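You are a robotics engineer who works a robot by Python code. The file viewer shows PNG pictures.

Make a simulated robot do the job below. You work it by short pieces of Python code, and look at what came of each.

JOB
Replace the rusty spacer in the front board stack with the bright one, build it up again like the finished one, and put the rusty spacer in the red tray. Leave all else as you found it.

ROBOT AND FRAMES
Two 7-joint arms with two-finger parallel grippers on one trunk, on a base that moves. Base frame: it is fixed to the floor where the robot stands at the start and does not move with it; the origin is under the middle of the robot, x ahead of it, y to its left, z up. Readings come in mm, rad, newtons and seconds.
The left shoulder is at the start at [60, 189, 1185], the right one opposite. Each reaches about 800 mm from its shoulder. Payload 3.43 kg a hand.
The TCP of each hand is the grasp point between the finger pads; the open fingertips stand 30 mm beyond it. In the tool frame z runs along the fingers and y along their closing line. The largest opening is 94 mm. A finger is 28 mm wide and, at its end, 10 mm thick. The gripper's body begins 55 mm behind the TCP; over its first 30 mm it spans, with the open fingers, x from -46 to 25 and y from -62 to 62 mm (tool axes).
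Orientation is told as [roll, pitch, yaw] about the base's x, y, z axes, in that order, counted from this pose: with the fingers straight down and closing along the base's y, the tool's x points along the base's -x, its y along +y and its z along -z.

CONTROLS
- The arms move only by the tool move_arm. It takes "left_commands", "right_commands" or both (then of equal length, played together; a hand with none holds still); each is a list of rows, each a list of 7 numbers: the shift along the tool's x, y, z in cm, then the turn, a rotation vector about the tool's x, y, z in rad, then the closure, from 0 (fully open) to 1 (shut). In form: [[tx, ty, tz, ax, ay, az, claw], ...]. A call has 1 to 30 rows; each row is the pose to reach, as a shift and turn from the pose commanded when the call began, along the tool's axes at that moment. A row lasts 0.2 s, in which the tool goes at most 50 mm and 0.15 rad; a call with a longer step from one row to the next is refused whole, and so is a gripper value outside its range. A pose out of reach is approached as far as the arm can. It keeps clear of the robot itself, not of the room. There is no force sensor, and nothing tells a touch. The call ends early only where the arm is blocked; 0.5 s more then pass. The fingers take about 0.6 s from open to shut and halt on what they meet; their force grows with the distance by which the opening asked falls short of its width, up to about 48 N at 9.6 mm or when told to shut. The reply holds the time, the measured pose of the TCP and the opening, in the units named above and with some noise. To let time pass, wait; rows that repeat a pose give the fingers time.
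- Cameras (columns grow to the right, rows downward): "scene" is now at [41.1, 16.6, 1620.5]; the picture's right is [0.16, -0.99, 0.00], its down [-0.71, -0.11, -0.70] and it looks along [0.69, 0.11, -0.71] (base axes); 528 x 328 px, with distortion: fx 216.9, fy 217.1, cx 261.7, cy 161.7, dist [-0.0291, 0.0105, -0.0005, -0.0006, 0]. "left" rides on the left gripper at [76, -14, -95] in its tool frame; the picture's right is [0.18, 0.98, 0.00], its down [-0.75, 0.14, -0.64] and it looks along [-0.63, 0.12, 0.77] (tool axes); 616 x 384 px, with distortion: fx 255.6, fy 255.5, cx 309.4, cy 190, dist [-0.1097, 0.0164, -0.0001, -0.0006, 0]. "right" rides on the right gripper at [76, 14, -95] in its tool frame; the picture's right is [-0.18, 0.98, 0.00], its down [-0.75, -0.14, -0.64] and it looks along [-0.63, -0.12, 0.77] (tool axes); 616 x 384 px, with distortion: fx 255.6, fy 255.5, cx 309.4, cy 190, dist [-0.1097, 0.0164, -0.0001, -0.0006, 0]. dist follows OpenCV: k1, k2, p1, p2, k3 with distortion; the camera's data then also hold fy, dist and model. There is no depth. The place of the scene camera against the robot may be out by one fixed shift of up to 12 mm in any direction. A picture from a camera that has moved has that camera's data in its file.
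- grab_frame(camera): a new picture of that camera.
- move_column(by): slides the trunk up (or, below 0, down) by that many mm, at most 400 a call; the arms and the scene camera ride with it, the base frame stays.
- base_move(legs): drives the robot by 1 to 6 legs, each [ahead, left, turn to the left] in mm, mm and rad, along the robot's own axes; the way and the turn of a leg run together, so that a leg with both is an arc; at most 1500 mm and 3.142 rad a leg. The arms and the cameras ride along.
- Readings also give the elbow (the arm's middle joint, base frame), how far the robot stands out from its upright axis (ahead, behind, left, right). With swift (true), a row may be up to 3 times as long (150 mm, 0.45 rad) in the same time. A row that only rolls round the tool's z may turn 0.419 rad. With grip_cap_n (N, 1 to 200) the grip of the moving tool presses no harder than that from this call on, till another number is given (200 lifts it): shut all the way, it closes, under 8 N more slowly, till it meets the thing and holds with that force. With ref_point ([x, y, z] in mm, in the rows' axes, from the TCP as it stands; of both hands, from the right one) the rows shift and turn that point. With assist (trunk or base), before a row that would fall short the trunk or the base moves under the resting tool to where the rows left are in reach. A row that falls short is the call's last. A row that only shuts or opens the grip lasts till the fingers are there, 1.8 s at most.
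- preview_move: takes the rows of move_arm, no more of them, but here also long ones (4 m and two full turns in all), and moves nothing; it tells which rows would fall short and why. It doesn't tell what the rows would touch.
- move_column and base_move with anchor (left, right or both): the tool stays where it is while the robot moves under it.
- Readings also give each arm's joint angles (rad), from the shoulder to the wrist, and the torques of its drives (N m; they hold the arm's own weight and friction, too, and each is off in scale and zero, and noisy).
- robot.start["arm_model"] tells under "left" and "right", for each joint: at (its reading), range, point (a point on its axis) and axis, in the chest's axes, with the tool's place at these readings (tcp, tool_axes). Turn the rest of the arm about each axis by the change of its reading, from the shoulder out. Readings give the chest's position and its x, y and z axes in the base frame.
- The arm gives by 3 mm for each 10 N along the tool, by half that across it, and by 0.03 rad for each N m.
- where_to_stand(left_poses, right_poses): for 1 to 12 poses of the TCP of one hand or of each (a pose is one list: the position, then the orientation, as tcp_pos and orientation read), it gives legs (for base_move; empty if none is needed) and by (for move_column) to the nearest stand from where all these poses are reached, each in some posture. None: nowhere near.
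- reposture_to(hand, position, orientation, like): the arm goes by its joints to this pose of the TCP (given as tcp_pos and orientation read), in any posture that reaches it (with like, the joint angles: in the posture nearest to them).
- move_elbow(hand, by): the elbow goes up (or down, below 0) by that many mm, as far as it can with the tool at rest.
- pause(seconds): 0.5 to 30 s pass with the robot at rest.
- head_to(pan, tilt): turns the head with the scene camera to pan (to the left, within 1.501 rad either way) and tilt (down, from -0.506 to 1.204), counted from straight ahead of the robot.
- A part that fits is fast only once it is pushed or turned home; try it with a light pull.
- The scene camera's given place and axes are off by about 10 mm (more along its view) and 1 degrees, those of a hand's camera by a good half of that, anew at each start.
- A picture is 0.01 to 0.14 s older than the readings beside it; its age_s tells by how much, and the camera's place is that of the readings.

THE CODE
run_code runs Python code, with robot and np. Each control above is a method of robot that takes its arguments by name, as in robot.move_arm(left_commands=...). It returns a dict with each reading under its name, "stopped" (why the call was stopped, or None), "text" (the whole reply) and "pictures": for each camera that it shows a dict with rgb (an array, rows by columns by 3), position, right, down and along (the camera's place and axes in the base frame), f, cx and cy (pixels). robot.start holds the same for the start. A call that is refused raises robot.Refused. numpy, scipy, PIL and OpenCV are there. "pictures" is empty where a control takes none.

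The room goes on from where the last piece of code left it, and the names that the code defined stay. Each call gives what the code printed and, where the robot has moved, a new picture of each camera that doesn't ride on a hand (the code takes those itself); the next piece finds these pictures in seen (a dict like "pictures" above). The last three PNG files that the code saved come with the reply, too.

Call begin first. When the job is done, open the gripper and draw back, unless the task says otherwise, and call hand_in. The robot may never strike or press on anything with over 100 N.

Request:
begin()

```text
The code runs in /workdir/runs/start0.
t: 0.0
left_tcp_pos: [497.3, 326.6, 1076.2]
left_orientation: [-0.001, -0.001, -0.001]
left_gripper_width: 94.0
left_joint angles: [0.304, 0.611, 0.082, 1.51, 0.0, 0.937, -0.304]
left_joint torques: [-0.34, -13.49, -9.93, -4.58, 0.0, 0.17, 0.0]
left_elbow: [267.5, 255.4, 1416.0]
right_tcp_pos: [338.8, -88.2, 1070.7]
right_orientation: [0.001, 0.002, 0.0]
right_gripper_width: 93.8
right_joint angles: [-0.346, 0.101, 0.288, 2.129, 0.0, 0.621, 0.346]
right_joint torques: [-0.69, -7.81, -6.9, -4.17, -0.07, -0.03, 0.01]
right_elbow: [159.0, -154.0, 1475.8]
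trunk travel left (down, up): [-757.0, 233.0]
robot x, y, heading: [-0.4, -1.7, -0.006]
stands out: [548.0, 262.0, 388.0, 272.0]
chest position: [2.3, 0.7, 1185.4]
chest axes: [[1.0, 0.0, -0.0015], [0.0, 1.0, -0.0007], [0.0015, 0.0007, 1.0]]
head pan, tilt: [0.157, 0.794]
at 0 s; pictures: scene
```

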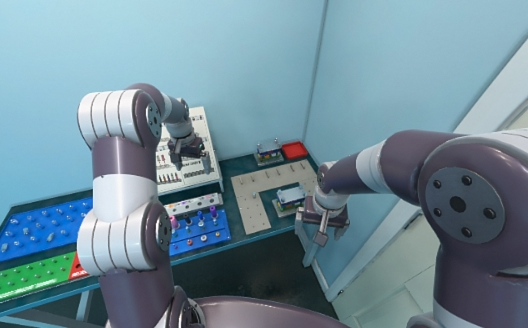

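```python
from PIL import Image
import cv2, json
print(robot.start.keys())
def save(img,name,s=1):
    im=Image.fromarray(img)
    if s!=1: im=im.resize((int(im.width*s),int(im.height*s)),Image.LANCZOS)
    im.save(name)
for c in ['scene','left','right']:
    r=robot.grab_frame(camera=c)
    p=r['pictures'][c]
    print({k:v for k,v in p.items() if k!='rgb'})
    save(p['rgb'],c+'.png',2.5 if c=='scene' else 2)
print(r['text'])
print(robot.start['arm_model'])
```

```text
dict_keys(['stopped', 'text', 't', 'left_tcp_pos', 'left_orientation', 'left_gripper_width', 'left_joint angles', 'left_joint torques', 'left_elbow', 'right_tcp_pos', 'right_orientation', 'right_gripper_width', 'right_joint angles', 'right_joint torques', 'right_elbow', 'trunk travel left (down, up)', 'robot x, y, heading', 'stands out', 'chest position', 'chest axes', 'head pan, tilt', 'pictures', 'arm_model'])
{'position': array([  41.1,   16.6, 1620.5]), 'right': array([ 1.560e-01, -9.878e-01,  4.000e-04]), 'down': array([-0.7056, -0.1117, -0.6997]), 'along': array([ 0.6912,  0.1089, -0.7144]), 'f': 216.9, 'cx': 261.7, 'cy': 161.7, 'fy': 217.1, 'dist': array([-0.0291,  0.0105, -0.0005, -0.0006,  0.    ]), 'model': 'radial', 'age_s': 0.102}
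{'position': array([ 422.6,  313.1, 1171.5]), 'right': array([-1.848e-01,  9.828e-01, -9.000e-04]), 'down': array([0.7545, 0.1425, 0.6406]), 'along': array([ 0.6297,  0.1177, -0.7679]), 'f': 255.6, 'cx': 309.4, 'cy': 190.0, 'fy': 255.5, 'dist': array([-1.097e-01,  1.640e-02, -1.000e-04, -6.000e-04,  0.000e+00]), 'model': 'radial', 'age_s': 0.108}
{'position': array([ 262.3,  -74.4, 1167.3]), 'right': array([ 1.835e-01,  9.830e-01, -8.000e-04]), 'down': array([ 0.7534, -0.1401,  0.6424]), 'along': array([ 0.6314, -0.1185, -0.7664]), 'f': 255.6, 'cx': 309.4, 'cy': 190.0, 'fy': 255.5, 'dist': array([-1.097e-01,  1.640e-02, -1.000e-04, -6.000e-04,  0.000e+00]), 'model': 'radial', 'age_s': 0.107}
taken
{'left': {'at': [0.30334, 0.61087, 0.08255, 1.50936, -0.00017, 0.93794, -0.30316], 'range': [[-2.25147, 2.25147], [-0.31416, 2.70526], [-0.45379, 1.65806], [0.03491, 2.56563], [-2.86234, 2.86234], [-2.00713, 0.95993], [-3.00197, 3.00197]], 'point': [[58.4, 188.1, -99.4], [58.2, 188.1, 0.6], [144.9, 215.2, 130.8], [267.0, 253.4, 231.0], [353.3, 280.4, 208.0], [495.1, 324.8, 99.5], [495.2, 324.9, 29.5]], 'axis': [[-0.0015, -0.0007, 1.0], [-0.2988, 0.9543, 0.0002], [-0.2988, 0.9543, 0.0002], [-0.2988, 0.9543, 0.0002], [-0.7709, -0.2415, 0.5894], [-0.2986, 0.9544, 0.0004], [-0.0023, -0.0011, 1.0]], 'slides': [False, False, False, False, False, False, False], 'tcp': [495.5, 325.0, -105.5], 'tool_axes': [[-1.0, -0.0001, -0.0023], [-0.0001, 1.0, 0.0011], [0.0023, 0.0011, -1.0]]}, 'right': {'at': [-0.34523, 0.10105, 0.28833, 2.12948, -0.00035, 0.62204, 0.34558], 'range': [[-2.25147, 2.25147], [-0.31416, 2.70526], [-0.45379, 1.65806], [0.03491, 2.56563], [-2.86234, 2.86234], [-2.00713, 0.95993], [-3.00197, 3.00197]], 'point': [[58.4, -189.5, -99.6], [58.2, -189.6, 0.4], [73.0, -184.3, 158.3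], [159.7, -153.1, 292.2], [233.8, -126.5, 242.2], [335.0, -90.1, 93.0], [335.1, -90.0, 23.0]], 'axis': [[0.0015, 0.0007, -1.0], [-0.3384, 0.941, 0.0001], [-0.3384, 0.941, 0.0001], [-0.3384, 0.941, 0.0001], [0.55, 0.1979, -0.8114], [-0.3387, 0.9409, -0.0001], [0.0021, 0.0006, -1.0]], 'slides': [False, False, False, False, False, False, False], 'tcp': [335.4, -89.9, -112.0], 'tool_axes': [[-1.0, 0.0, -0.0021], [0.0, 1.0, 0.0006], [0.0021, 0.0006, -1.0]]}}
at 0 s; pictures: scene.png, left.png, right.png
```

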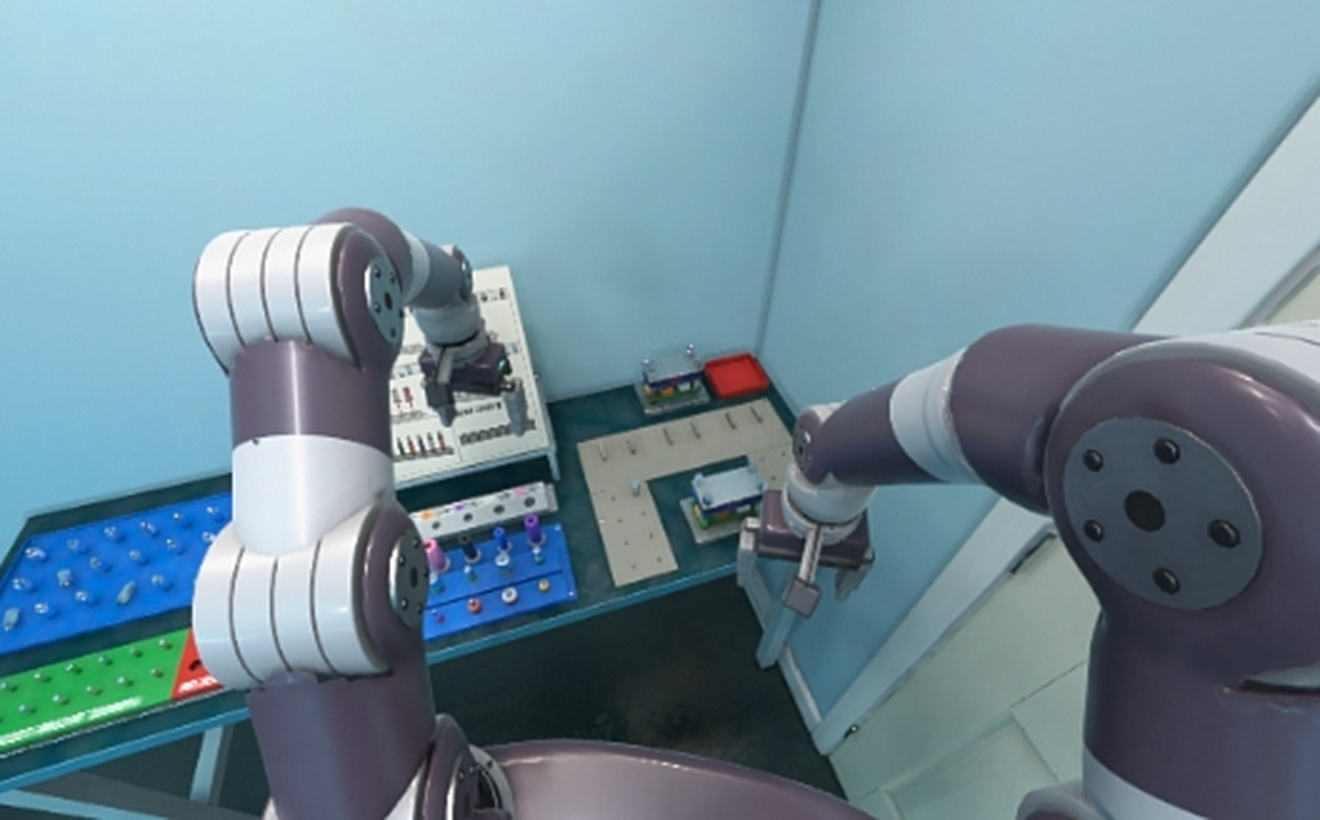

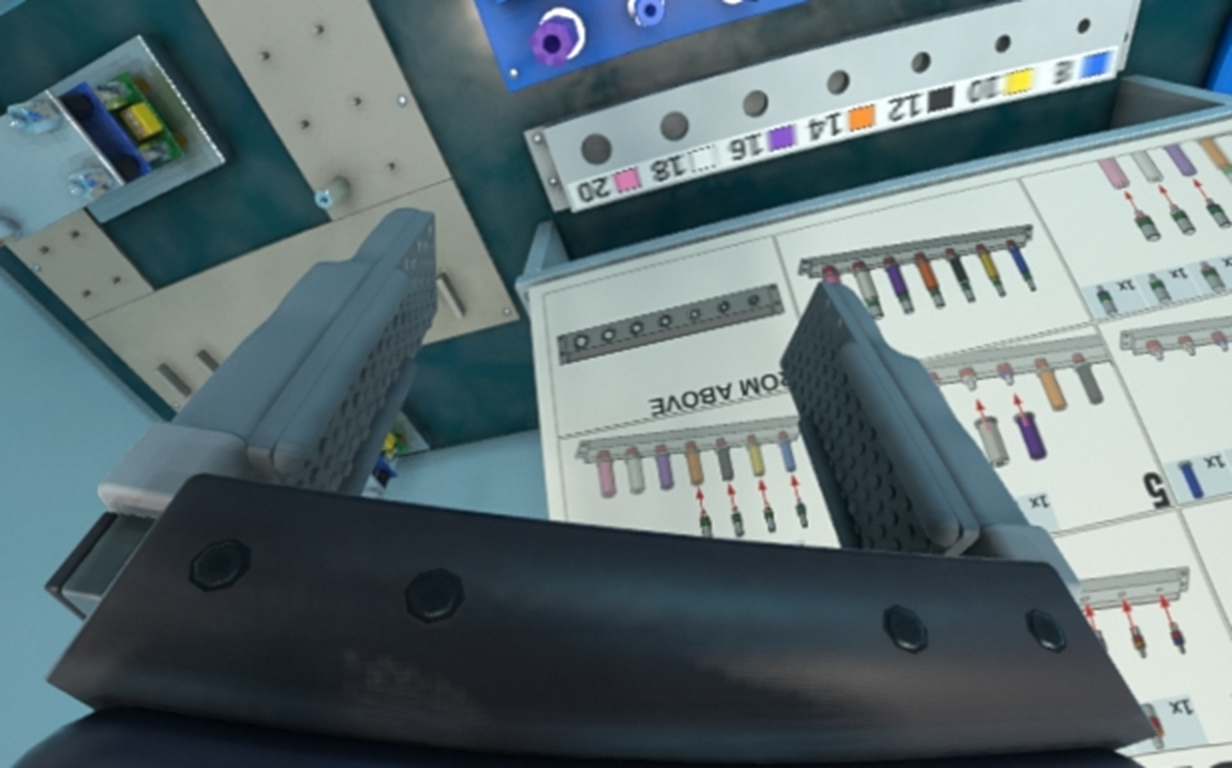

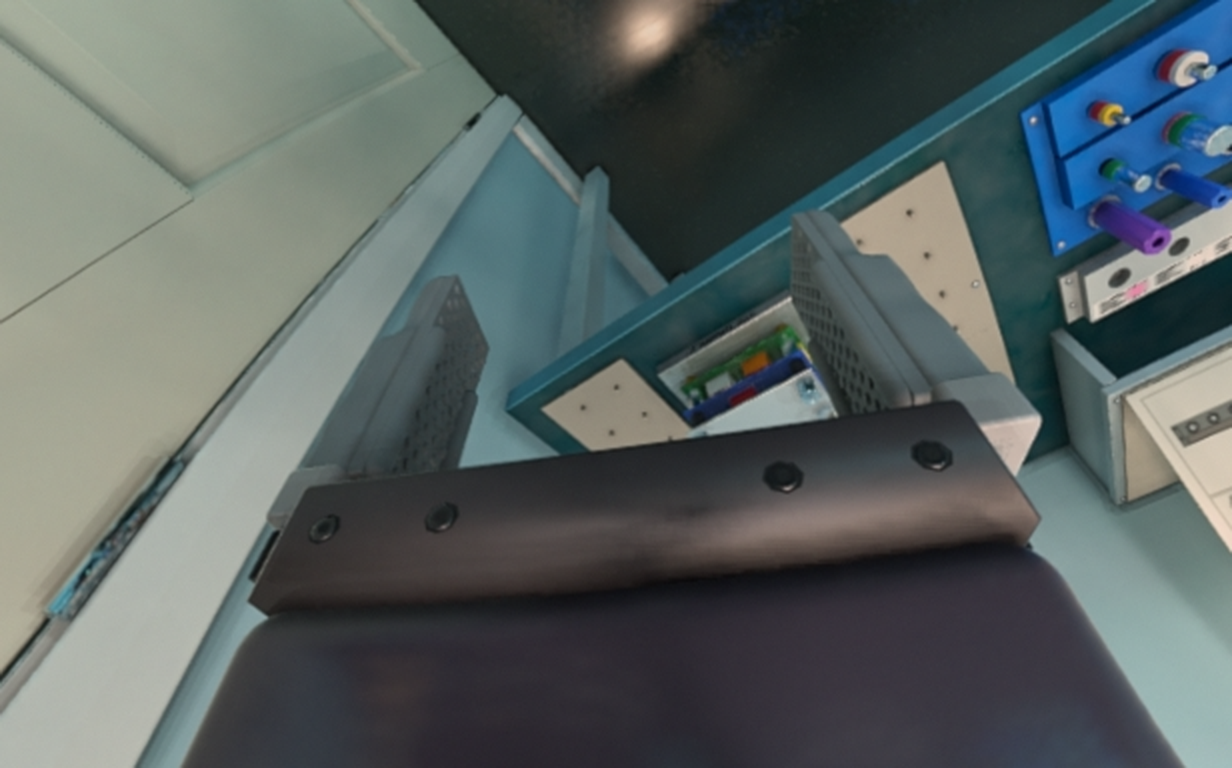

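```python
from scipy.spatial.transform import Rotation as Rot
import time
np.set_printoptions(precision=2,suppress=True,linewidth=160)
R0=np.diag([-1.,1,-1])
def ori2R(o): return Rot.from_euler('xyz',o).as_matrix()@R0
def R2ori(R): return Rot.from_matrix(R@R0).as_euler('xyz')
def Kof(p): return np.array([[p['f'],0,p['cx']],[0,p['fy'],p['cy']],[0,0,1]])
def Rc(p): return np.array([p['right'],p['down'],p['along']]).T
def ray(p,uv):
    n=cv2.undistortPointsIter(np.array([[uv]],float),Kof(p),np.array(p['dist']),None,None,(3,100,1e-9))[0,0]
    d=Rc(p)@np.array([n[0],n[1],1]); return np.array(p['position']),d/np.linalg.norm(d)
def onz(p,uv,z):
    o,d=ray(p,uv); return o+d*(z-o[2])/d[2]
def proj(p,X):
    X=np.atleast_2d(np.array(X,float)); c=(X-p['position'])@Rc(p)
    uv,_=cv2.projectPoints(c,np.zeros(3),np.zeros(3),Kof(p),np.array(p['dist'])); return uv[:,0]
def tri(obs):
    A=np.zeros((3,3));b=np.zeros(3)
    for p,uv in obs:
        o,d=ray(p,uv);M=np.eye(3)-np.outer(d,d);A+=M;b+=M@o
    X=np.linalg.solve(A,b)
    return X,[np.round(proj(p,X)[0]-uv,1) for p,uv in obs]
P0={c:robot.grab_frame(camera=c)['pictures'][c] for c in ['scene','left','right']}
print(tri([(P0['scene'],(635/2.5,484/2.5)),(P0['left'],(324/2,199/2))]))
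print('mat corner',tri([(P0['scene'],(616/2.5,586/2.5)),(P0['right'],(944/2,161/2))]))
print('mat corner',tri([(P0['scene'],(578/2.5,443/2.5)),(P0['left'],(520/2,320/2))]))
```

```text
(array([578.42, 138.59, 851.14]), [array([-0.9,  1.9]), array([-2.7,  6.1])])
mat corner (array([408.07, 134.6 , 813.69]), [array([-0. ,  2.3]), array([1.4, 6.1])])
mat corner (array([682.25, 271.26, 811.1 ]), [array([-0.9,  2.2]), array([-2.5,  6.1])])
at 0 s; pictures: none, as the robot has not moved
```

```python
for n,uv,z in [('front top',(728,486),880),('rear top',(672,366),880),('tray',(735,373),825),('matFL',(616,586),815),('matBL',(578,443),815),('matBR',(765,399),815),('peg1',(604,458),815),('peg2',(634,452),815),('peg6',(760,421),815),('table BR',(758,355),815),('table front',(700,572),815)]:
    print(n,onz(P0['scene'],(uv[0]/2.5,uv[1]/2.5),z))
S={'last':robot.start}
GR={'left':0.0,'right':0.0}
def upd(r):
    if 'left_tcp_pos' in r: S['last']=r
    return r
def pose(h,r=None):
    r=r or S['last']; return np.array(r[h+'_tcp_pos'],float),ori2R(r[h+'_orientation'])
def rows_to(h,p,R,g=None,step=40,astep=0.12,minrows=1):
    p0,Rm=pose(h); g=GR[h] if g is None else g
    d=Rm.T@(np.array(p,float)-p0); rv=Rot.from_matrix(Rm.T@R).as_rotvec()
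    n=int(max(minrows,np.ceil(np.linalg.norm(d)/step),np.ceil(np.linalg.norm(rv)/astep)))
    return [[*(d*k/n/10),*(rv*k/n),g] for k in range(1,n+1)]
def show(h):
    r=S['last']; print(h,r[h+'_tcp_pos'],r[h+'_orientation'],'w',r[h+'_gripper_width'],'t',r['t'],'stopped',r['stopped'])
def move(h,p,R,g=None,step=40,astep=0.12,quiet=False,**kw):
    rows=rows_to(h,p,R,g,step,astep)
    if g is not None: GR[h]=g
    assert len(rows)<=30,len(rows)
    r=upd(robot.move_arm(**{h+'_commands':[[float(x) for x in row] for row in rows]},**kw))
    if not quiet or r['stopped']: show(h)
    return r
def prev(h,p,R):
    rows=rows_to(h,p,R)
    r=robot.preview_move(**{h+'_commands':[[float(x) for x in row] for row in rows]}); print(r['text']); return r
PICS=[]
def snap(c,name=None,s=2,rot=True):
    r=robot.grab_frame(camera=c); p=r['pictures'][c]; p['cam']=c; p['state']={k:v for k,v in S['last'].items() if k not in('pictures','text','arm_model')}
    PICS.append(p); p['id']=len(PICS)-1
    img=p['rgb'][::-1,::-1].copy() if (rot and c!='scene') else p['rgb']
    if name: save(img,name,s)
    print('pic',p['id'],c,p['position'])
    return p
print(r.keys())
prev('right',[480,-10,1060],ori2R([0,0,0]))
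```

```text
front top [588.41 -21.81 880.  ]
rear top [871.75 110.61 880.  ]
tray [932.29 -21.06 825.  ]
matFL [416.88 136.38 815.  ]
matBL [693.16 269.37 815.  ]
matBR [872.07 -88.23 815.  ]
peg1 [664.74 211.26 815.  ]
peg2 [688.07 157.73 815.  ]
peg6 [807.08 -79.15 815.  ]
table BR [1013.01  -70.35  815.  ]
table front [461.05   8.45 815.  ]
dict_keys(['stopped', 'text', 'taken', 'pictures'])
every row is in reach
at 0 s; pictures: scene
```

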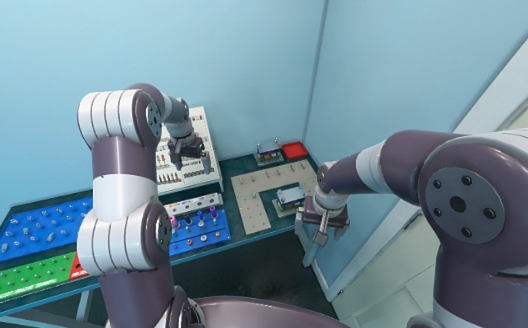

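```python
YAW=0.45
move('right',[580,-20,1070],ori2R([0,0,YAW]))
p=snap('right','a.png',2)
```

```text
right [513.5, -40.4, 1073.0] [-0.003, -0.004, 0.326] w 93.8 t 2.4 stopped None
pic 0 right [ 435.6  -50.1 1168.5]
at 2 s; pictures: scene, a.png
```

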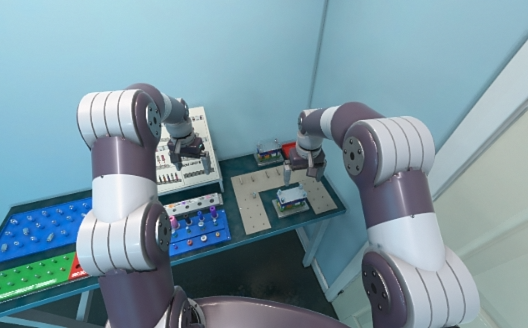

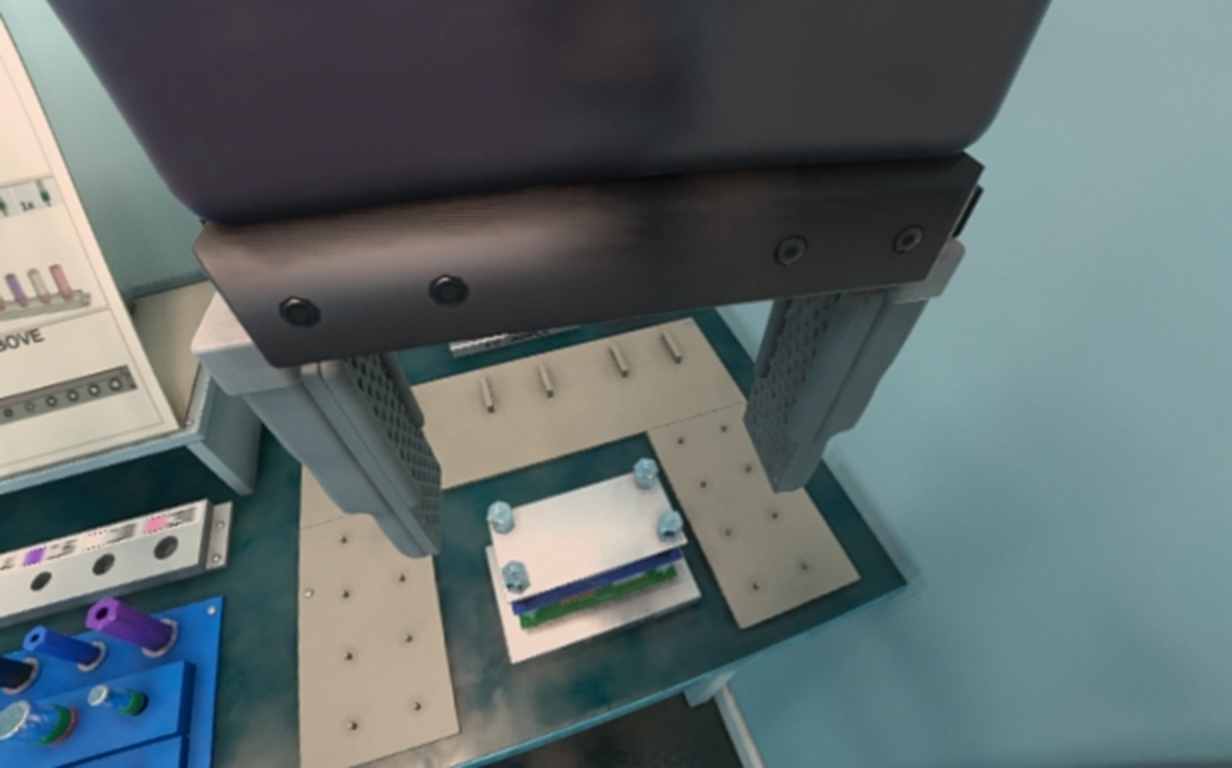

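```python
print(S['last']['text'])
prev('right',[580,-20,1070],ori2R([0,0,YAW]))
```

```text
t: 2.4
left_tcp_pos: [497.1, 326.8, 1076.4]
left_orientation: [-0.002, 0.001, -0.001]
left_gripper_width: 94.0
left_joint angles: [0.304, 0.606, 0.087, 1.51, 0.0, 0.937, -0.304]
left_joint torques: [-0.4, -12.95, -10.03, -4.66, -0.05, 0.2, 0.01]
left_elbow: [265.8, 255.8, 1415.9]
right_tcp_pos: [513.5, -40.4, 1073.0]
right_orientation: [-0.003, -0.004, 0.326]
right_gripper_width: 93.8
right_joint angles: [-0.318, 0.651, 0.106, 1.41, -0.003, 0.967, -0.009]
right_joint torques: [-0.77, -14.65, -9.83, -5.23, -0.03, 0.02, -0.04]
right_elbow: [276.8, -117.9, 1405.9]
right hand out of reach, approached as far as the arm can: row 6 (row 6: joint 6 at its end (1 is at the shoulder); short by 32.0 mm and 0.052 rad)
right joints allow a turn about the tool's z of: [2.967, -2.967]
trunk travel left (down, up): [-757.0, 233.0]
robot x, y, heading: [-0.4, -1.7, -0.006]
stands out: [562.0, 262.0, 389.0, 271.0]
chest position: [3.8, 0.1, 1184.3]
chest axes: [[1.0, 0.0, -0.0021], [0.0, 1.0, -0.0008], [0.0021, 0.0008, 1.0]]
head pan, tilt: [0.157, 0.794]
right hand would fall short: row 1, 2 (row 1: joint 6 at its end (1 is at the shoulder); short by 34.0 mm and 0.052 rad; the last pose is in reach with the trunk moved by 150.0 mm; with assist the robot looks for a place from which the rows are in reach)
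at 2 s; pictures: scene
```

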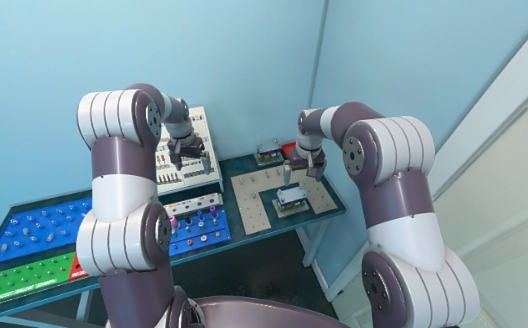

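```python
move('left',[330,330,1100],ori2R([0,0,0]))
move('left',[330,330,1100],ori2R([0,0,-2.0]))
print(S['last']['text'])
p=snap('left','a.png',2)
```

```text
left [328.8, 329.8, 1098.5] [-0.001, 0.001, -0.001] w 94.0 t 4.5 stopped None
left [332.9, 329.6, 1101.7] [0.001, 0.0, -1.994] w 94.0 t 8.9 stopped None
t: 8.9
left_tcp_pos: [332.9, 329.6, 1101.7]
left_orientation: [0.001, 0.0, -1.994]
left_gripper_width: 94.0
left_joint angles: [0.476, 0.08, 0.236, 2.079, 0.0, 0.744, -2.47]
left_joint torques: [-0.56, -7.3, -7.88, -4.03, -0.01, 0.16, 0.02]
left_elbow: [145.8, 232.3, 1482.9]
right_tcp_pos: [513.4, -40.6, 1072.7]
right_orientation: [-0.003, -0.004, 0.326]
right_gripper_width: 93.8
right_joint angles: [-0.316, 0.654, 0.105, 1.407, -0.002, 0.97, -0.009]
right_joint torques: [-0.72, -14.23, -9.9, -5.43, -0.08, 0.0, -0.04]
right_elbow: [282.0, -115.4, 1402.9]
left joints allow a turn about the tool's z of: [0.524, -5.411]
trunk travel left (down, up): [-758.0, 232.0]
robot x, y, heading: [-0.4, -1.7, -0.006]
stands out: [562.0, 262.0, 431.0, 271.0]
chest position: [2.2, 0.3, 1184.7]
chest axes: [[1.0, 0.0, -0.0015], [0.0, 1.0, -0.0008], [0.0015, 0.0008, 1.0]]
head pan, tilt: [0.157, 0.794]
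pic 1 left [ 350.8  404.8 1197.4]
at 9 s; pictures: scene, a.png
```

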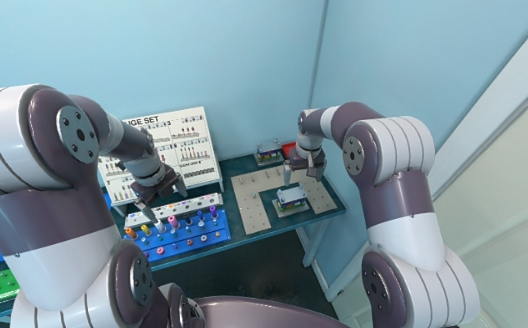

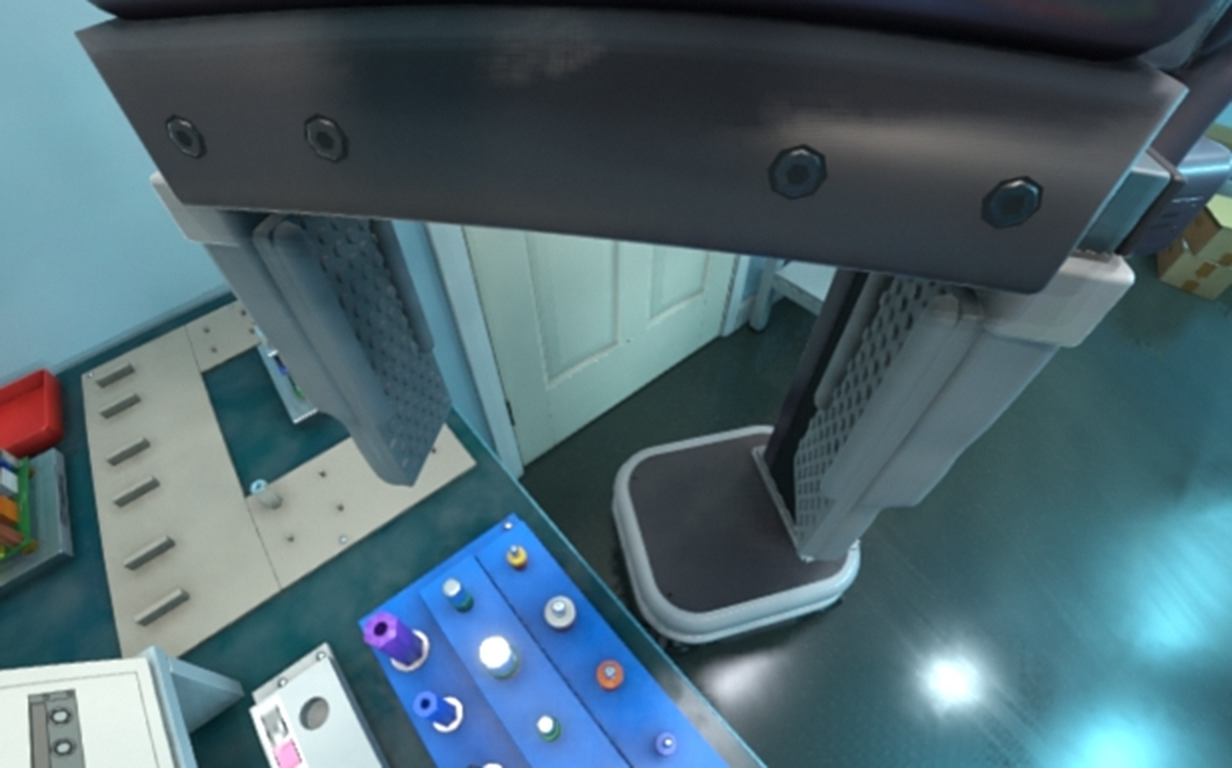

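```python
def d2r(x,y,s=2): return (615-((x+0.5)/s-0.5),383-((y+0.5)/s-0.5))
def uv_(X,a=0.45): return np.array([X[0]*np.cos(a)+X[1]*np.sin(a),-X[0]*np.sin(a)+X[1]*np.cos(a),X[2]])
p=PICS[1]
for z in (100,200):
  for n,q in [('FR',(620,465)),('FL',(670,625)),('BL',(860,570)),('BR',(775,427)),('col',(755,450)),('col2',(800,555))]:
    print(z,n,onz(p,d2r(*q),z))
for n,q in [('wall',(527,465)),('wall',(720,335)),('casing',(520,478))]:
    X=onz(p,d2r(*q),0);print(n,X,uv_(X))
p=PICS[0]
for n,q in [('edge',(905,583)),('edge',(460,765)),('edge',(718,310))]:
    X=onz(p,d2r(*q),812);print(n,X,uv_(X))
print(tri([(PICS[0],d2r(459,732)),(PICS[1],d2r(476,463)),(P0['right'],(944/2,161/2))]))
print(tri([(PICS[0],d2r(308,593)),(PICS[1],d2r(344,540)),(P0['right'],(976/2,284/2)),(P0['left'],(402/2,100/2))]))
sc=seen['scene']
for q in [(304,266),(329,302),(325,219)]:
    X=onz(sc,q,0);print(X,uv_(X))
save(sc['rgb'],'a.png',3)
```

```text
100 FR [ 175.41 -234.72  100.  ]
100 FL [169.19 160.88 100.  ]
100 BL [-275.39  158.71  100.  ]
100 BR [-252.35 -249.17  100.  ]
100 col [-170.76 -195.1   100.  ]
100 col2 [-158.72   90.38  100.  ]
200 FR [ 191.39 -176.44  200.  ]
200 FL [185.74 183.11 200.  ]
200 BL [-218.33  181.14  200.  ]
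200 BR [-197.39 -189.58  200.  ]
200 col [-123.23 -140.44  200.  ]
200 col2 [-112.29  119.03  200.  ]
wall [ 405.41 -351.47    0.  ] [ 212.18 -492.82    0.  ]
wall [-289.68 -701.91    0.  ] [-566.15 -506.04    0.  ]
casing [ 429.21 -315.58    0.  ] [ 249.21 -470.86    0.  ]
edge [ 581.06 -242.9   812.  ] [ 417.56 -471.46  812.  ]
edge [432.72  38.82 812.  ] [ 406.52 -153.26  812.  ]
edge [ 854.38 -104.02  812.  ] [ 724.08 -465.29  812.  ]
(array([427.81, 107.79, 765.45]), [array([ 40.5, -10.9]), array([4.4, 3.6]), array([-31.9,  10.4])])
(array([517.97, 187.53, 800.98]), [array([0.3, 2.4]), array([-7.2,  4.2]), array([-0.5,  1.6]), array([4.7, 5. ])])
[ 626.22 -198.2     0.  ] [ 477.67 -450.85    0.  ]
[ 425.31 -363.95    0.  ] [ 224.67 -512.71    0.  ]
[1031.49 -362.66   -0.  ] [ 771.06 -775.22   -0.  ]
at 9 s; pictures: a.png
```

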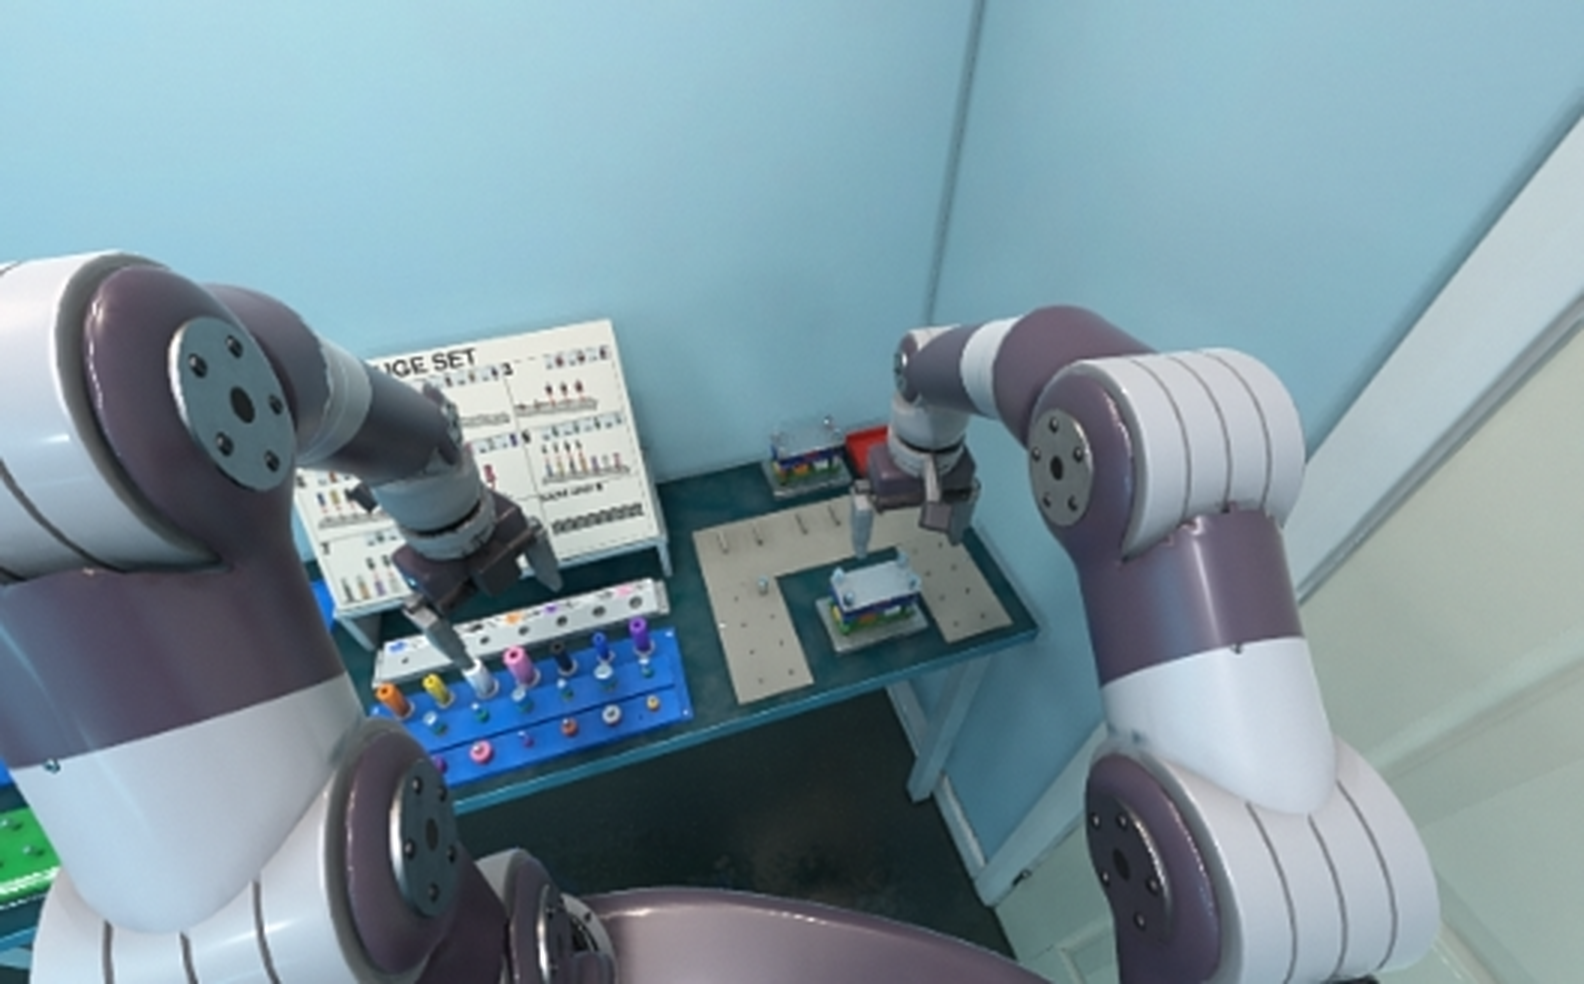

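```python
move('left',[330,300,1110],ori2R([0,0,-0.5]))
move('right',[420,-100,1080],ori2R([0,0,0]))
r=upd(robot.base_move(legs=[[0,0,0.456]]));print(r['stopped'],r['robot x, y, heading'])
r=upd(robot.base_move(legs=[[150,-120,0]]));print(r['text'])
r=upd(robot.head_to(pan=-0.2,tilt=1.0))
```

```text
left [329.0, 300.9, 1111.1] [0.003, 0.005, -0.505] w 94.0 t 11.9 stopped None
right [422.6, -99.4, 1080.7] [0.0, 0.001, 0.003] w 93.8 t 13.1 stopped None
None [-4.3, 1.5, 0.457]
t: 16.7
left_tcp_pos: [350.7, 373.9, 1110.8]
left_orientation: [0.005, 0.005, -0.042]
left_gripper_width: 94.0
left_joint angles: [0.386, 0.016, 0.246, 2.119, -0.007, 0.759, -0.887]
left_joint torques: [-0.09, -7.38, -7.69, -3.76, -0.03, 0.13, -0.05]
left_elbow: [209.9, 213.3, 1488.5]
right_tcp_pos: [613.9, 59.3, 1080.7]
right_orientation: [-0.001, 0.003, 0.467]
right_gripper_width: 93.8
right_joint angles: [-0.239, 0.305, 0.23, 1.834, 0.0, 0.775, 0.237]
right_joint torques: [-0.89, -11.38, -8.04, -4.44, -0.02, -0.09, -0.01]
right_elbow: [448.4, -77.5, 1456.5]
trunk travel left (down, up): [-758.0, 232.0]
robot x, y, heading: [189.8, -43.3, 0.465]
stands out: [473.0, 262.0, 360.0, 268.0]
chest position: [190.7, -39.3, 1186.3]
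chest axes: [[0.8939, 0.4483, -0.0022], [-0.4483, 0.8939, 0.0002], [0.0021, 0.0008, 1.0]]
head pan, tilt: [0.157, 0.794]
at 18 s; pictures: scene
```

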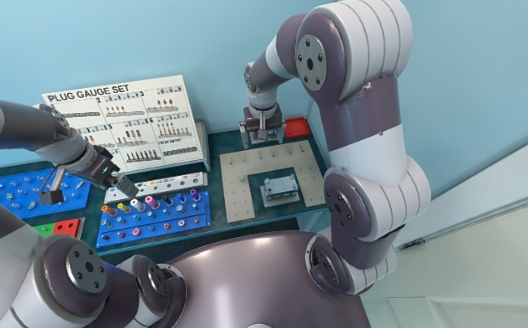

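```python
A0=0.45
def W(u,v,z): return np.array([u*np.cos(A0)-v*np.sin(A0),u*np.sin(A0)+v*np.cos(A0),z])
def RW(yaw=0,pitch=0,roll=0): return Rot.from_euler('z',A0).as_matrix()@ori2R([roll,pitch,yaw])
move('right',W(540,-275,1000),RW())
p=snap('right','a.png',2)
move('right',W(440,-275,1000),RW(0,-0.5))
p=snap('right','b.png',2)
print(S['last']['text'])
```

```text
right [606.0, -14.9, 997.4] [-0.002, -0.003, 0.453] w 93.8 t 19.7 stopped None
pic 2 right [ 530.5  -35.1 1090.6]
right [552.2, -38.9, 999.4] [0.006, -0.304, 0.452] w 93.8 t 21.1 stopped None
pic 3 right [ 453.1  -70.3 1067.3]
t: 21.1
left_tcp_pos: [349.2, 375.0, 1111.6]
left_orientation: [0.005, 0.003, -0.042]
left_gripper_width: 94.0
left_joint angles: [0.386, 0.016, 0.246, 2.119, -0.007, 0.757, -0.888]
left_joint torques: [-0.51, -6.91, -7.55, -3.97, -0.03, 0.19, 0.0]
left_elbow: [210.6, 214.3, 1489.5]
right_tcp_pos: [552.2, -38.9, 999.4]
right_orientation: [0.006, -0.304, 0.452]
right_gripper_width: 93.8
right_joint angles: [-0.138, -0.332, 1.016, 2.098, -0.597, 0.07, 0.738]
right_joint torques: [-0.75, -4.47, -7.84, -3.43, -0.01, -0.32, -0.07]
right_elbow: [388.0, -140.5, 1436.0]
right hand out of reach, approached as far as the arm can: row 4 (row 4: joint 2 at its end (1 is at the shoulder); short by 18.0 mm and 0.087 rad)
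right joints allow a turn about the tool's z of: [2.269, -5.934]
trunk travel left (down, up): [-758.0, 232.0]
robot x, y, heading: [189.7, -43.3, 0.465]
stands out: [381.0, 262.0, 361.0, 262.0]
chest position: [190.6, -39.3, 1184.6]
chest axes: [[0.8939, 0.4484, -0.0009], [-0.4484, 0.8939, -0.0004], [0.0007, 0.0007, 1.0]]
head pan, tilt: [-0.202, 1.0]
at 21 s; pictures: scene, a.png, b.png
```

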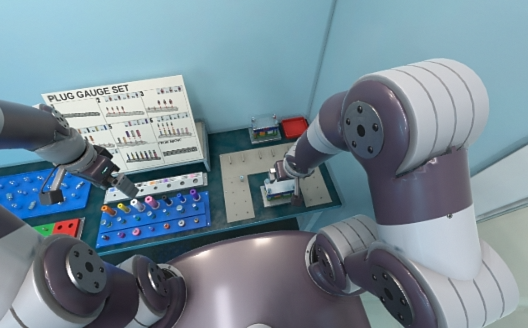

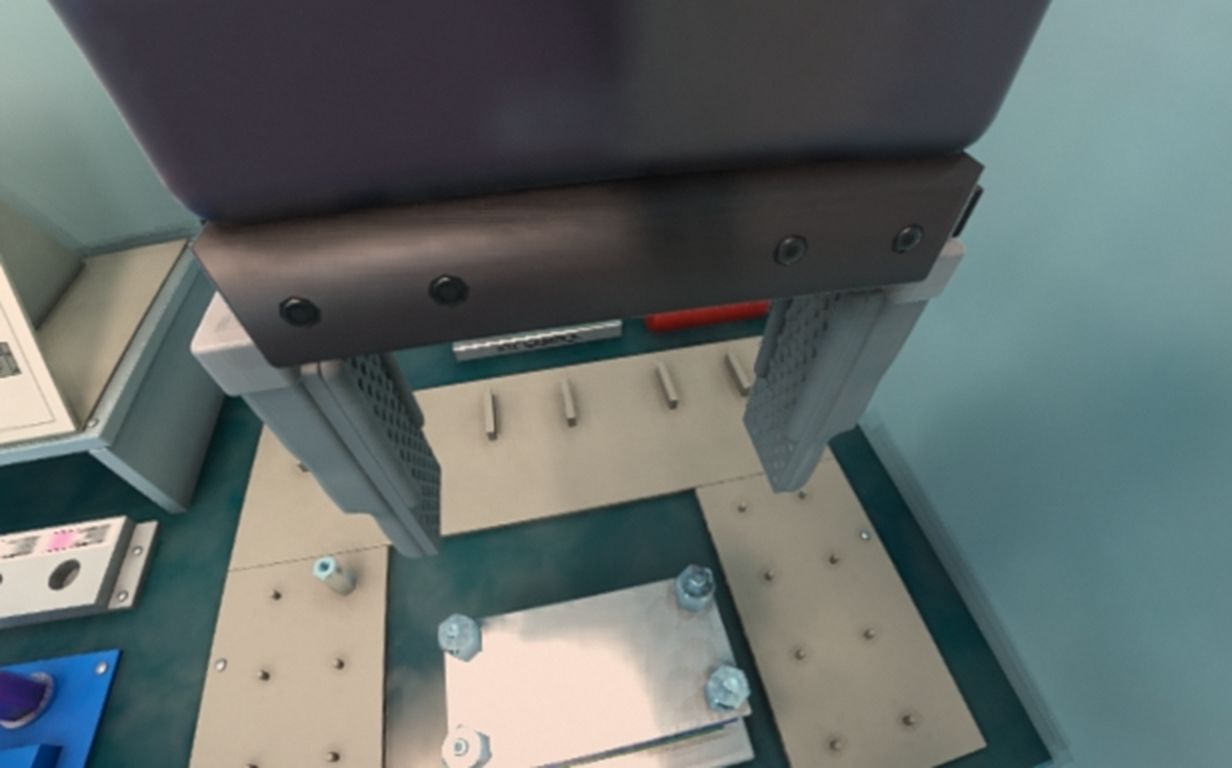

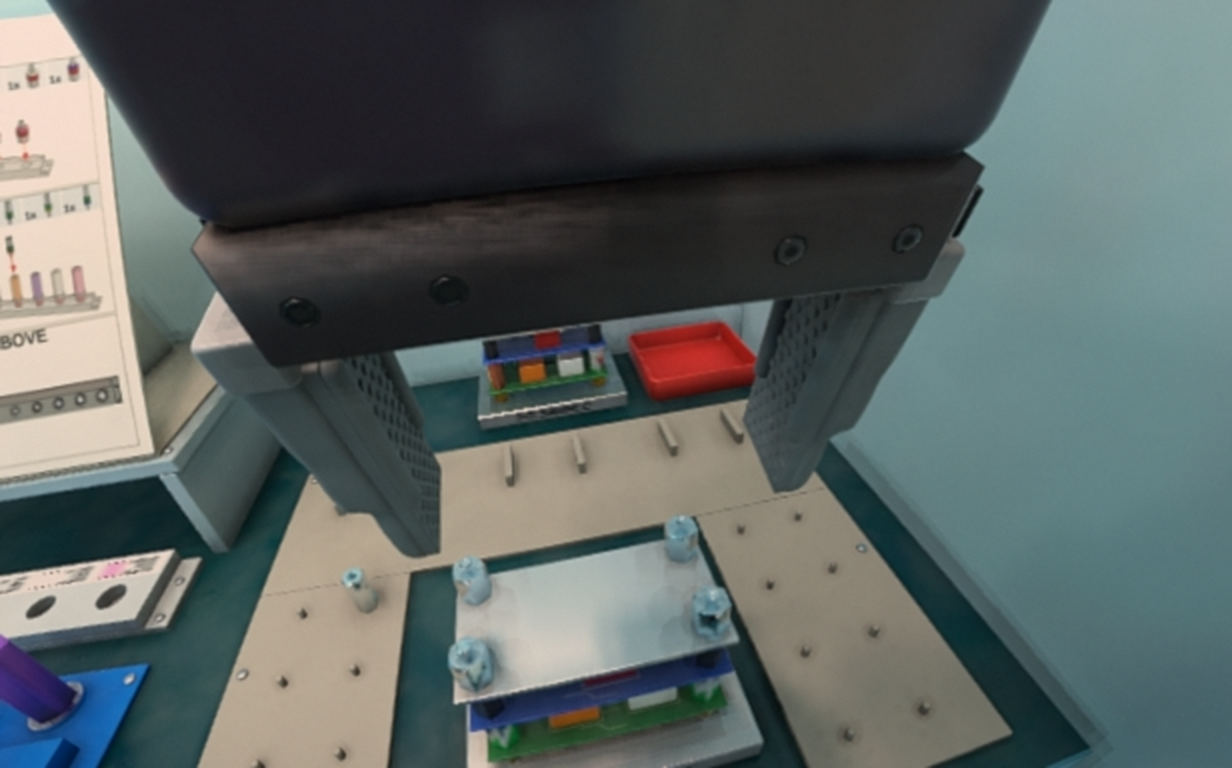

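```python
AM=robot.start['arm_model']
def fk(h,q):
    m=AM[h]; T=np.eye(4); pts=[]
    for i in range(7):
        a=np.array(m['axis'][i]);a/=np.linalg.norm(a);pt=np.array(m['point'][i])
        Ri=Rot.from_rotvec(a*(q[i]-m['at'][i])).as_matrix();Ti=np.eye(4);Ti[:3,:3]=Ri;Ti[:3,3]=pt-Ri@pt
        pts.append(T[:3,:3]@pt+T[:3,3]);T=T@Ti
    return T[:3,:3]@np.array(m['tcp'])+T[:3,3],T[:3,:3]@np.array(m['tool_axes']).T,pts
res=[]
for q2 in np.linspace(-0.28,2.6,40):
  for q3 in np.linspace(-0.42,1.62,25):
    for q4 in np.linspace(0.06,2.53,30):
        q6=np.pi-q2-q3-q4
        if -1.97<q6<0.93:
            l=np.array([159.3,159.7]); 
            res.append((q2,q3,q4,q6))
res=np.array(res)
pp=np.array([fk('right',[0,*x[:3],0,x[3],0])[0] for x in res[::3]])
rad=pp[:,0]-58.4
for z in range(-150,-560,-50):
    m=abs(pp[:,2]-z)<12
    print(z,rad[m].min().round(),rad[m].max().round())
```

```text
-150 159.0 490.0
-200 129.0 522.0
-250 -99.0 534.0
-300 -131.0 553.0
-350 -331.0 558.0
-400 -347.0 551.0
-450 -336.0 530.0
-500 -324.0 518.0
-550 -295.0 491.0
at 21 s; pictures: none, as the robot has not moved
```

```python
def T3(*obs):
    X,e=tri([(PICS[i],d2r(x,y)) for i,x,y in obs]); return uv_(X),e
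print('nutBL',T3((0,499,513),(2,455,634),(3,466,571)))
print('nutBR',T3((0,645,468),(2,697,581),(3,681,527)))
print('nutFL',T3((0,513,573),(2,459,746),(3,465,655)))
print('nutFR',T3((0,671,521),(2,730,686),(3,713,602)))
print('bright',T3((2,324,568),(3,352,577),(1,258,486)))
print('screwL',T3((0,308,593),(2,220,665),(3,242,675)))
print('pin',T3((0,346,594),(2,265,676),(3,283,683)))
print('pin',T3((0,755,587),(2,835,745),(3,848,735)))
print('corner',T3((0,859,579),(2,986,745),(3,1012,735)))
print('corner',T3((0,648,432),(2,695,489),(3,697,517)))
```

```text
nutBL (array([ 518.35, -213.7 ,  894.97]), [array([-0.6,  0.5]), array([1.1, 0. ]), array([-0. , -0.7])])
nutBR (array([ 521.46, -305.61,  896.01]), [array([-0.6,  0.8]), array([ 1. , -0.6]), array([ 0.2, -0.5])])
nutFL (array([ 481.67, -214.31,  893.29]), [array([-0.4,  0.9]), array([ 0.5, -0.2]), array([ 0.4, -1.2])])
nutFR (array([ 483.61, -307.34,  895.43]), [array([-0.2,  0.6]), array([ 0.5, -0.4]), array([-0. , -0.5])])
bright (array([ 588.97, -126.66,  827.28]), [array([-0.9,  6. ]), array([-0.8,  4.2]), array([-7.3,  0.8])])
screwL (array([547.45, -55.29, 794.69]), [array([-0.9,  0.5]), array([0.3, 0.7]), array([ 1.1, -1.1])])
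pin (array([537.89, -84.99, 797.39]), [array([-0.7,  0.4]), array([0.5, 0.5]), array([ 0.7, -0.9])])
pin (array([ 456.29, -372.1 ,  799.84]), [array([-0.3,  1.2]), array([ 0.6, -0.6]), array([-0.2, -1.3])])
corner (array([ 435.91, -451.67,  794.97]), [array([-0.3,  0.9]), array([ 0.5, -0.5]), array([-0. , -0.7])])
corner (array([ 607.55, -343.69,  801.12]), [array([0.3, 0.4]), array([-0.6, -0.3]), array([ 0.2, -0.3])])
at 21 s; pictures: none, as the robot has not moved
```

```python
move('right',W(560,-340,1050),RW())
prev('left',W(500,-110,980),RW(-np.pi/2,-0.6))
```

```text
right [650.4, -64.4, 1048.2] [-0.002, -0.002, 0.452] w 93.8 t 22.7 stopped None
every row is in reach
at 23 s; pictures: scene
```

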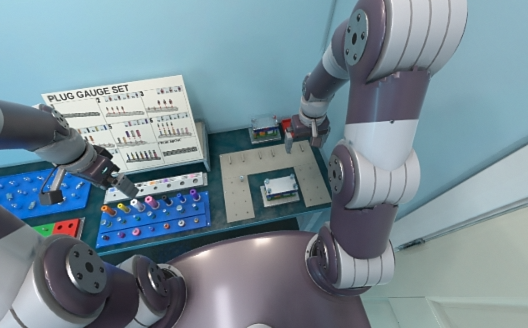

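```python
move('left',W(490,-90,1000),RW(-np.pi/2,-0.6))
move('left',W(490,-130,905),RW(-np.pi/2,-0.7))
p=snap('left','a.png',2)
print(S['last']['text'])
```

```text
left [480.2, 134.1, 995.3] [0.0, -0.597, -1.118] w 94.0 t 26.3 stopped None
left [496.1, 94.7, 903.9] [0.002, -0.698, -1.126] w 94.0 t 27.6 stopped None
pic 4 left [433.3 197.7 928.5]
t: 27.6
left_tcp_pos: [496.1, 94.7, 903.9]
left_orientation: [0.002, -0.698, -1.126]
left_gripper_width: 94.0
left_joint angles: [-0.26, 0.265, 1.194, 1.501, 1.592, 0.674, -2.861]
left_joint torques: [-0.37, -9.74, -8.61, -1.71, 0.17, 0.8, 0.01]
left_elbow: [357.7, 196.5, 1320.9]
right_tcp_pos: [651.4, -64.9, 1047.9]
right_orientation: [-0.001, 0.003, 0.451]
right_gripper_width: 93.8
right_joint angles: [0.117, 0.541, -0.211, 2.236, -0.002, 0.578, -0.101]
right_joint torques: [-0.86, -11.36, -6.66, -3.97, -0.07, 0.04, -0.01]
right_elbow: [483.5, -126.3, 1461.2]
left joints allow a turn about the tool's z of: [0.349, -6.283]
trunk travel left (down, up): [-758.0, 232.0]
robot x, y, heading: [189.6, -43.3, 0.465]
stands out: [448.0, 262.0, 269.0, 291.0]
chest position: [191.1, -39.2, 1185.8]
chest axes: [[0.8938, 0.4484, -0.0015], [-0.4484, 0.8938, 0.0004], [0.0015, 0.0003, 1.0]]
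head pan, tilt: [-0.202, 1.0]
at 28 s; pictures: scene, a.png
```

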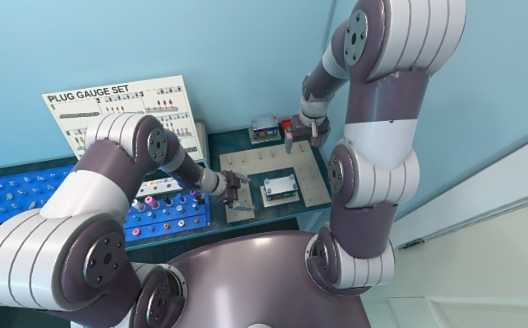

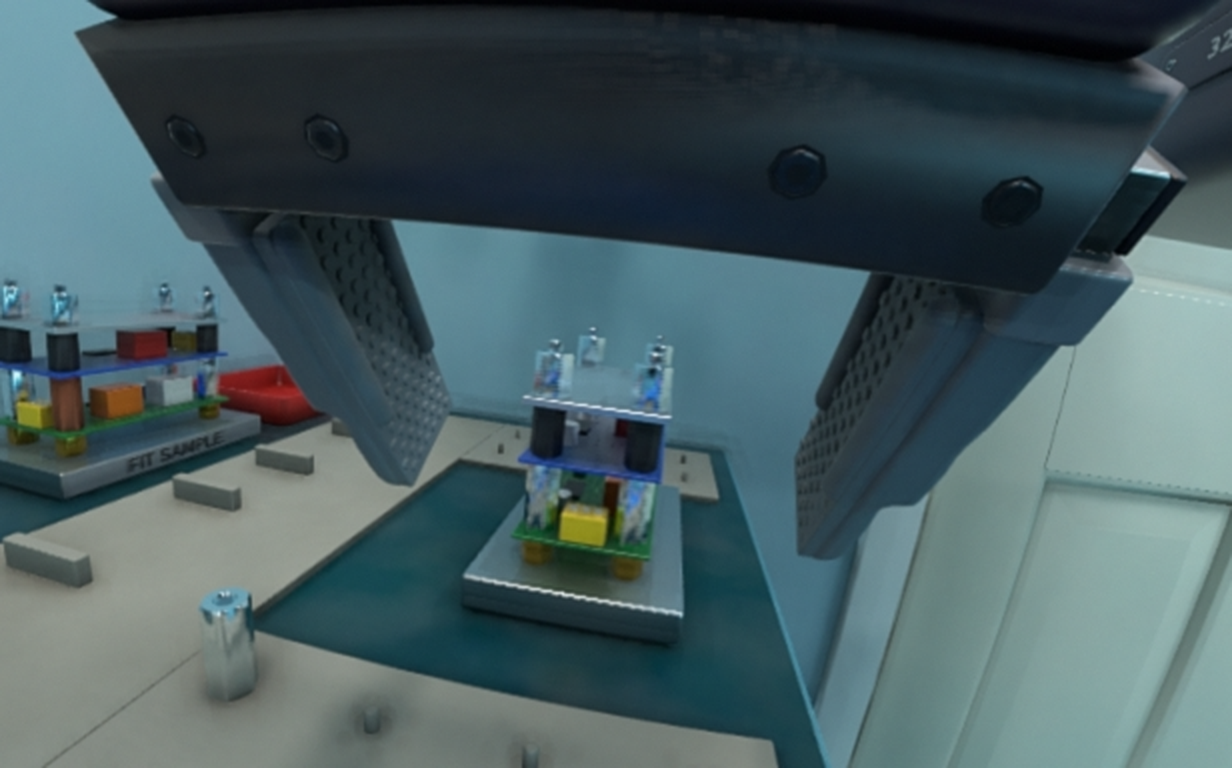

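```python
def crop(i,x0,y0,x1,y1,name,s=None,gamma=1.0):
    # coordinates in the 2x rotated display
    p=PICS[i]; img=p['rgb'][::-1,::-1] if p['cam']!='scene' else p['rgb']
    c=img[y0//2:y1//2,x0//2:x1//2]
    if gamma!=1: c=(255*(c/255.)**gamma).astype(np.uint8)
    s=s or max(2,min(1200//c.shape[1],900//c.shape[0]))
    cv2.imwrite(name,cv2.resize(np.ascontiguousarray(c),None,fx=s,fy=s,interpolation=cv2.INTER_CUBIC)[:,:,::-1]); return s
crop(4,440,300,740,660,'a.png',gamma=.8);crop(4,0,260,340,520,'b.png',gamma=.8);crop(3,440,300,780,768,'c.png',gamma=.8)
```

```text
at 28 s; pictures: a.png, b.png, c.png
```

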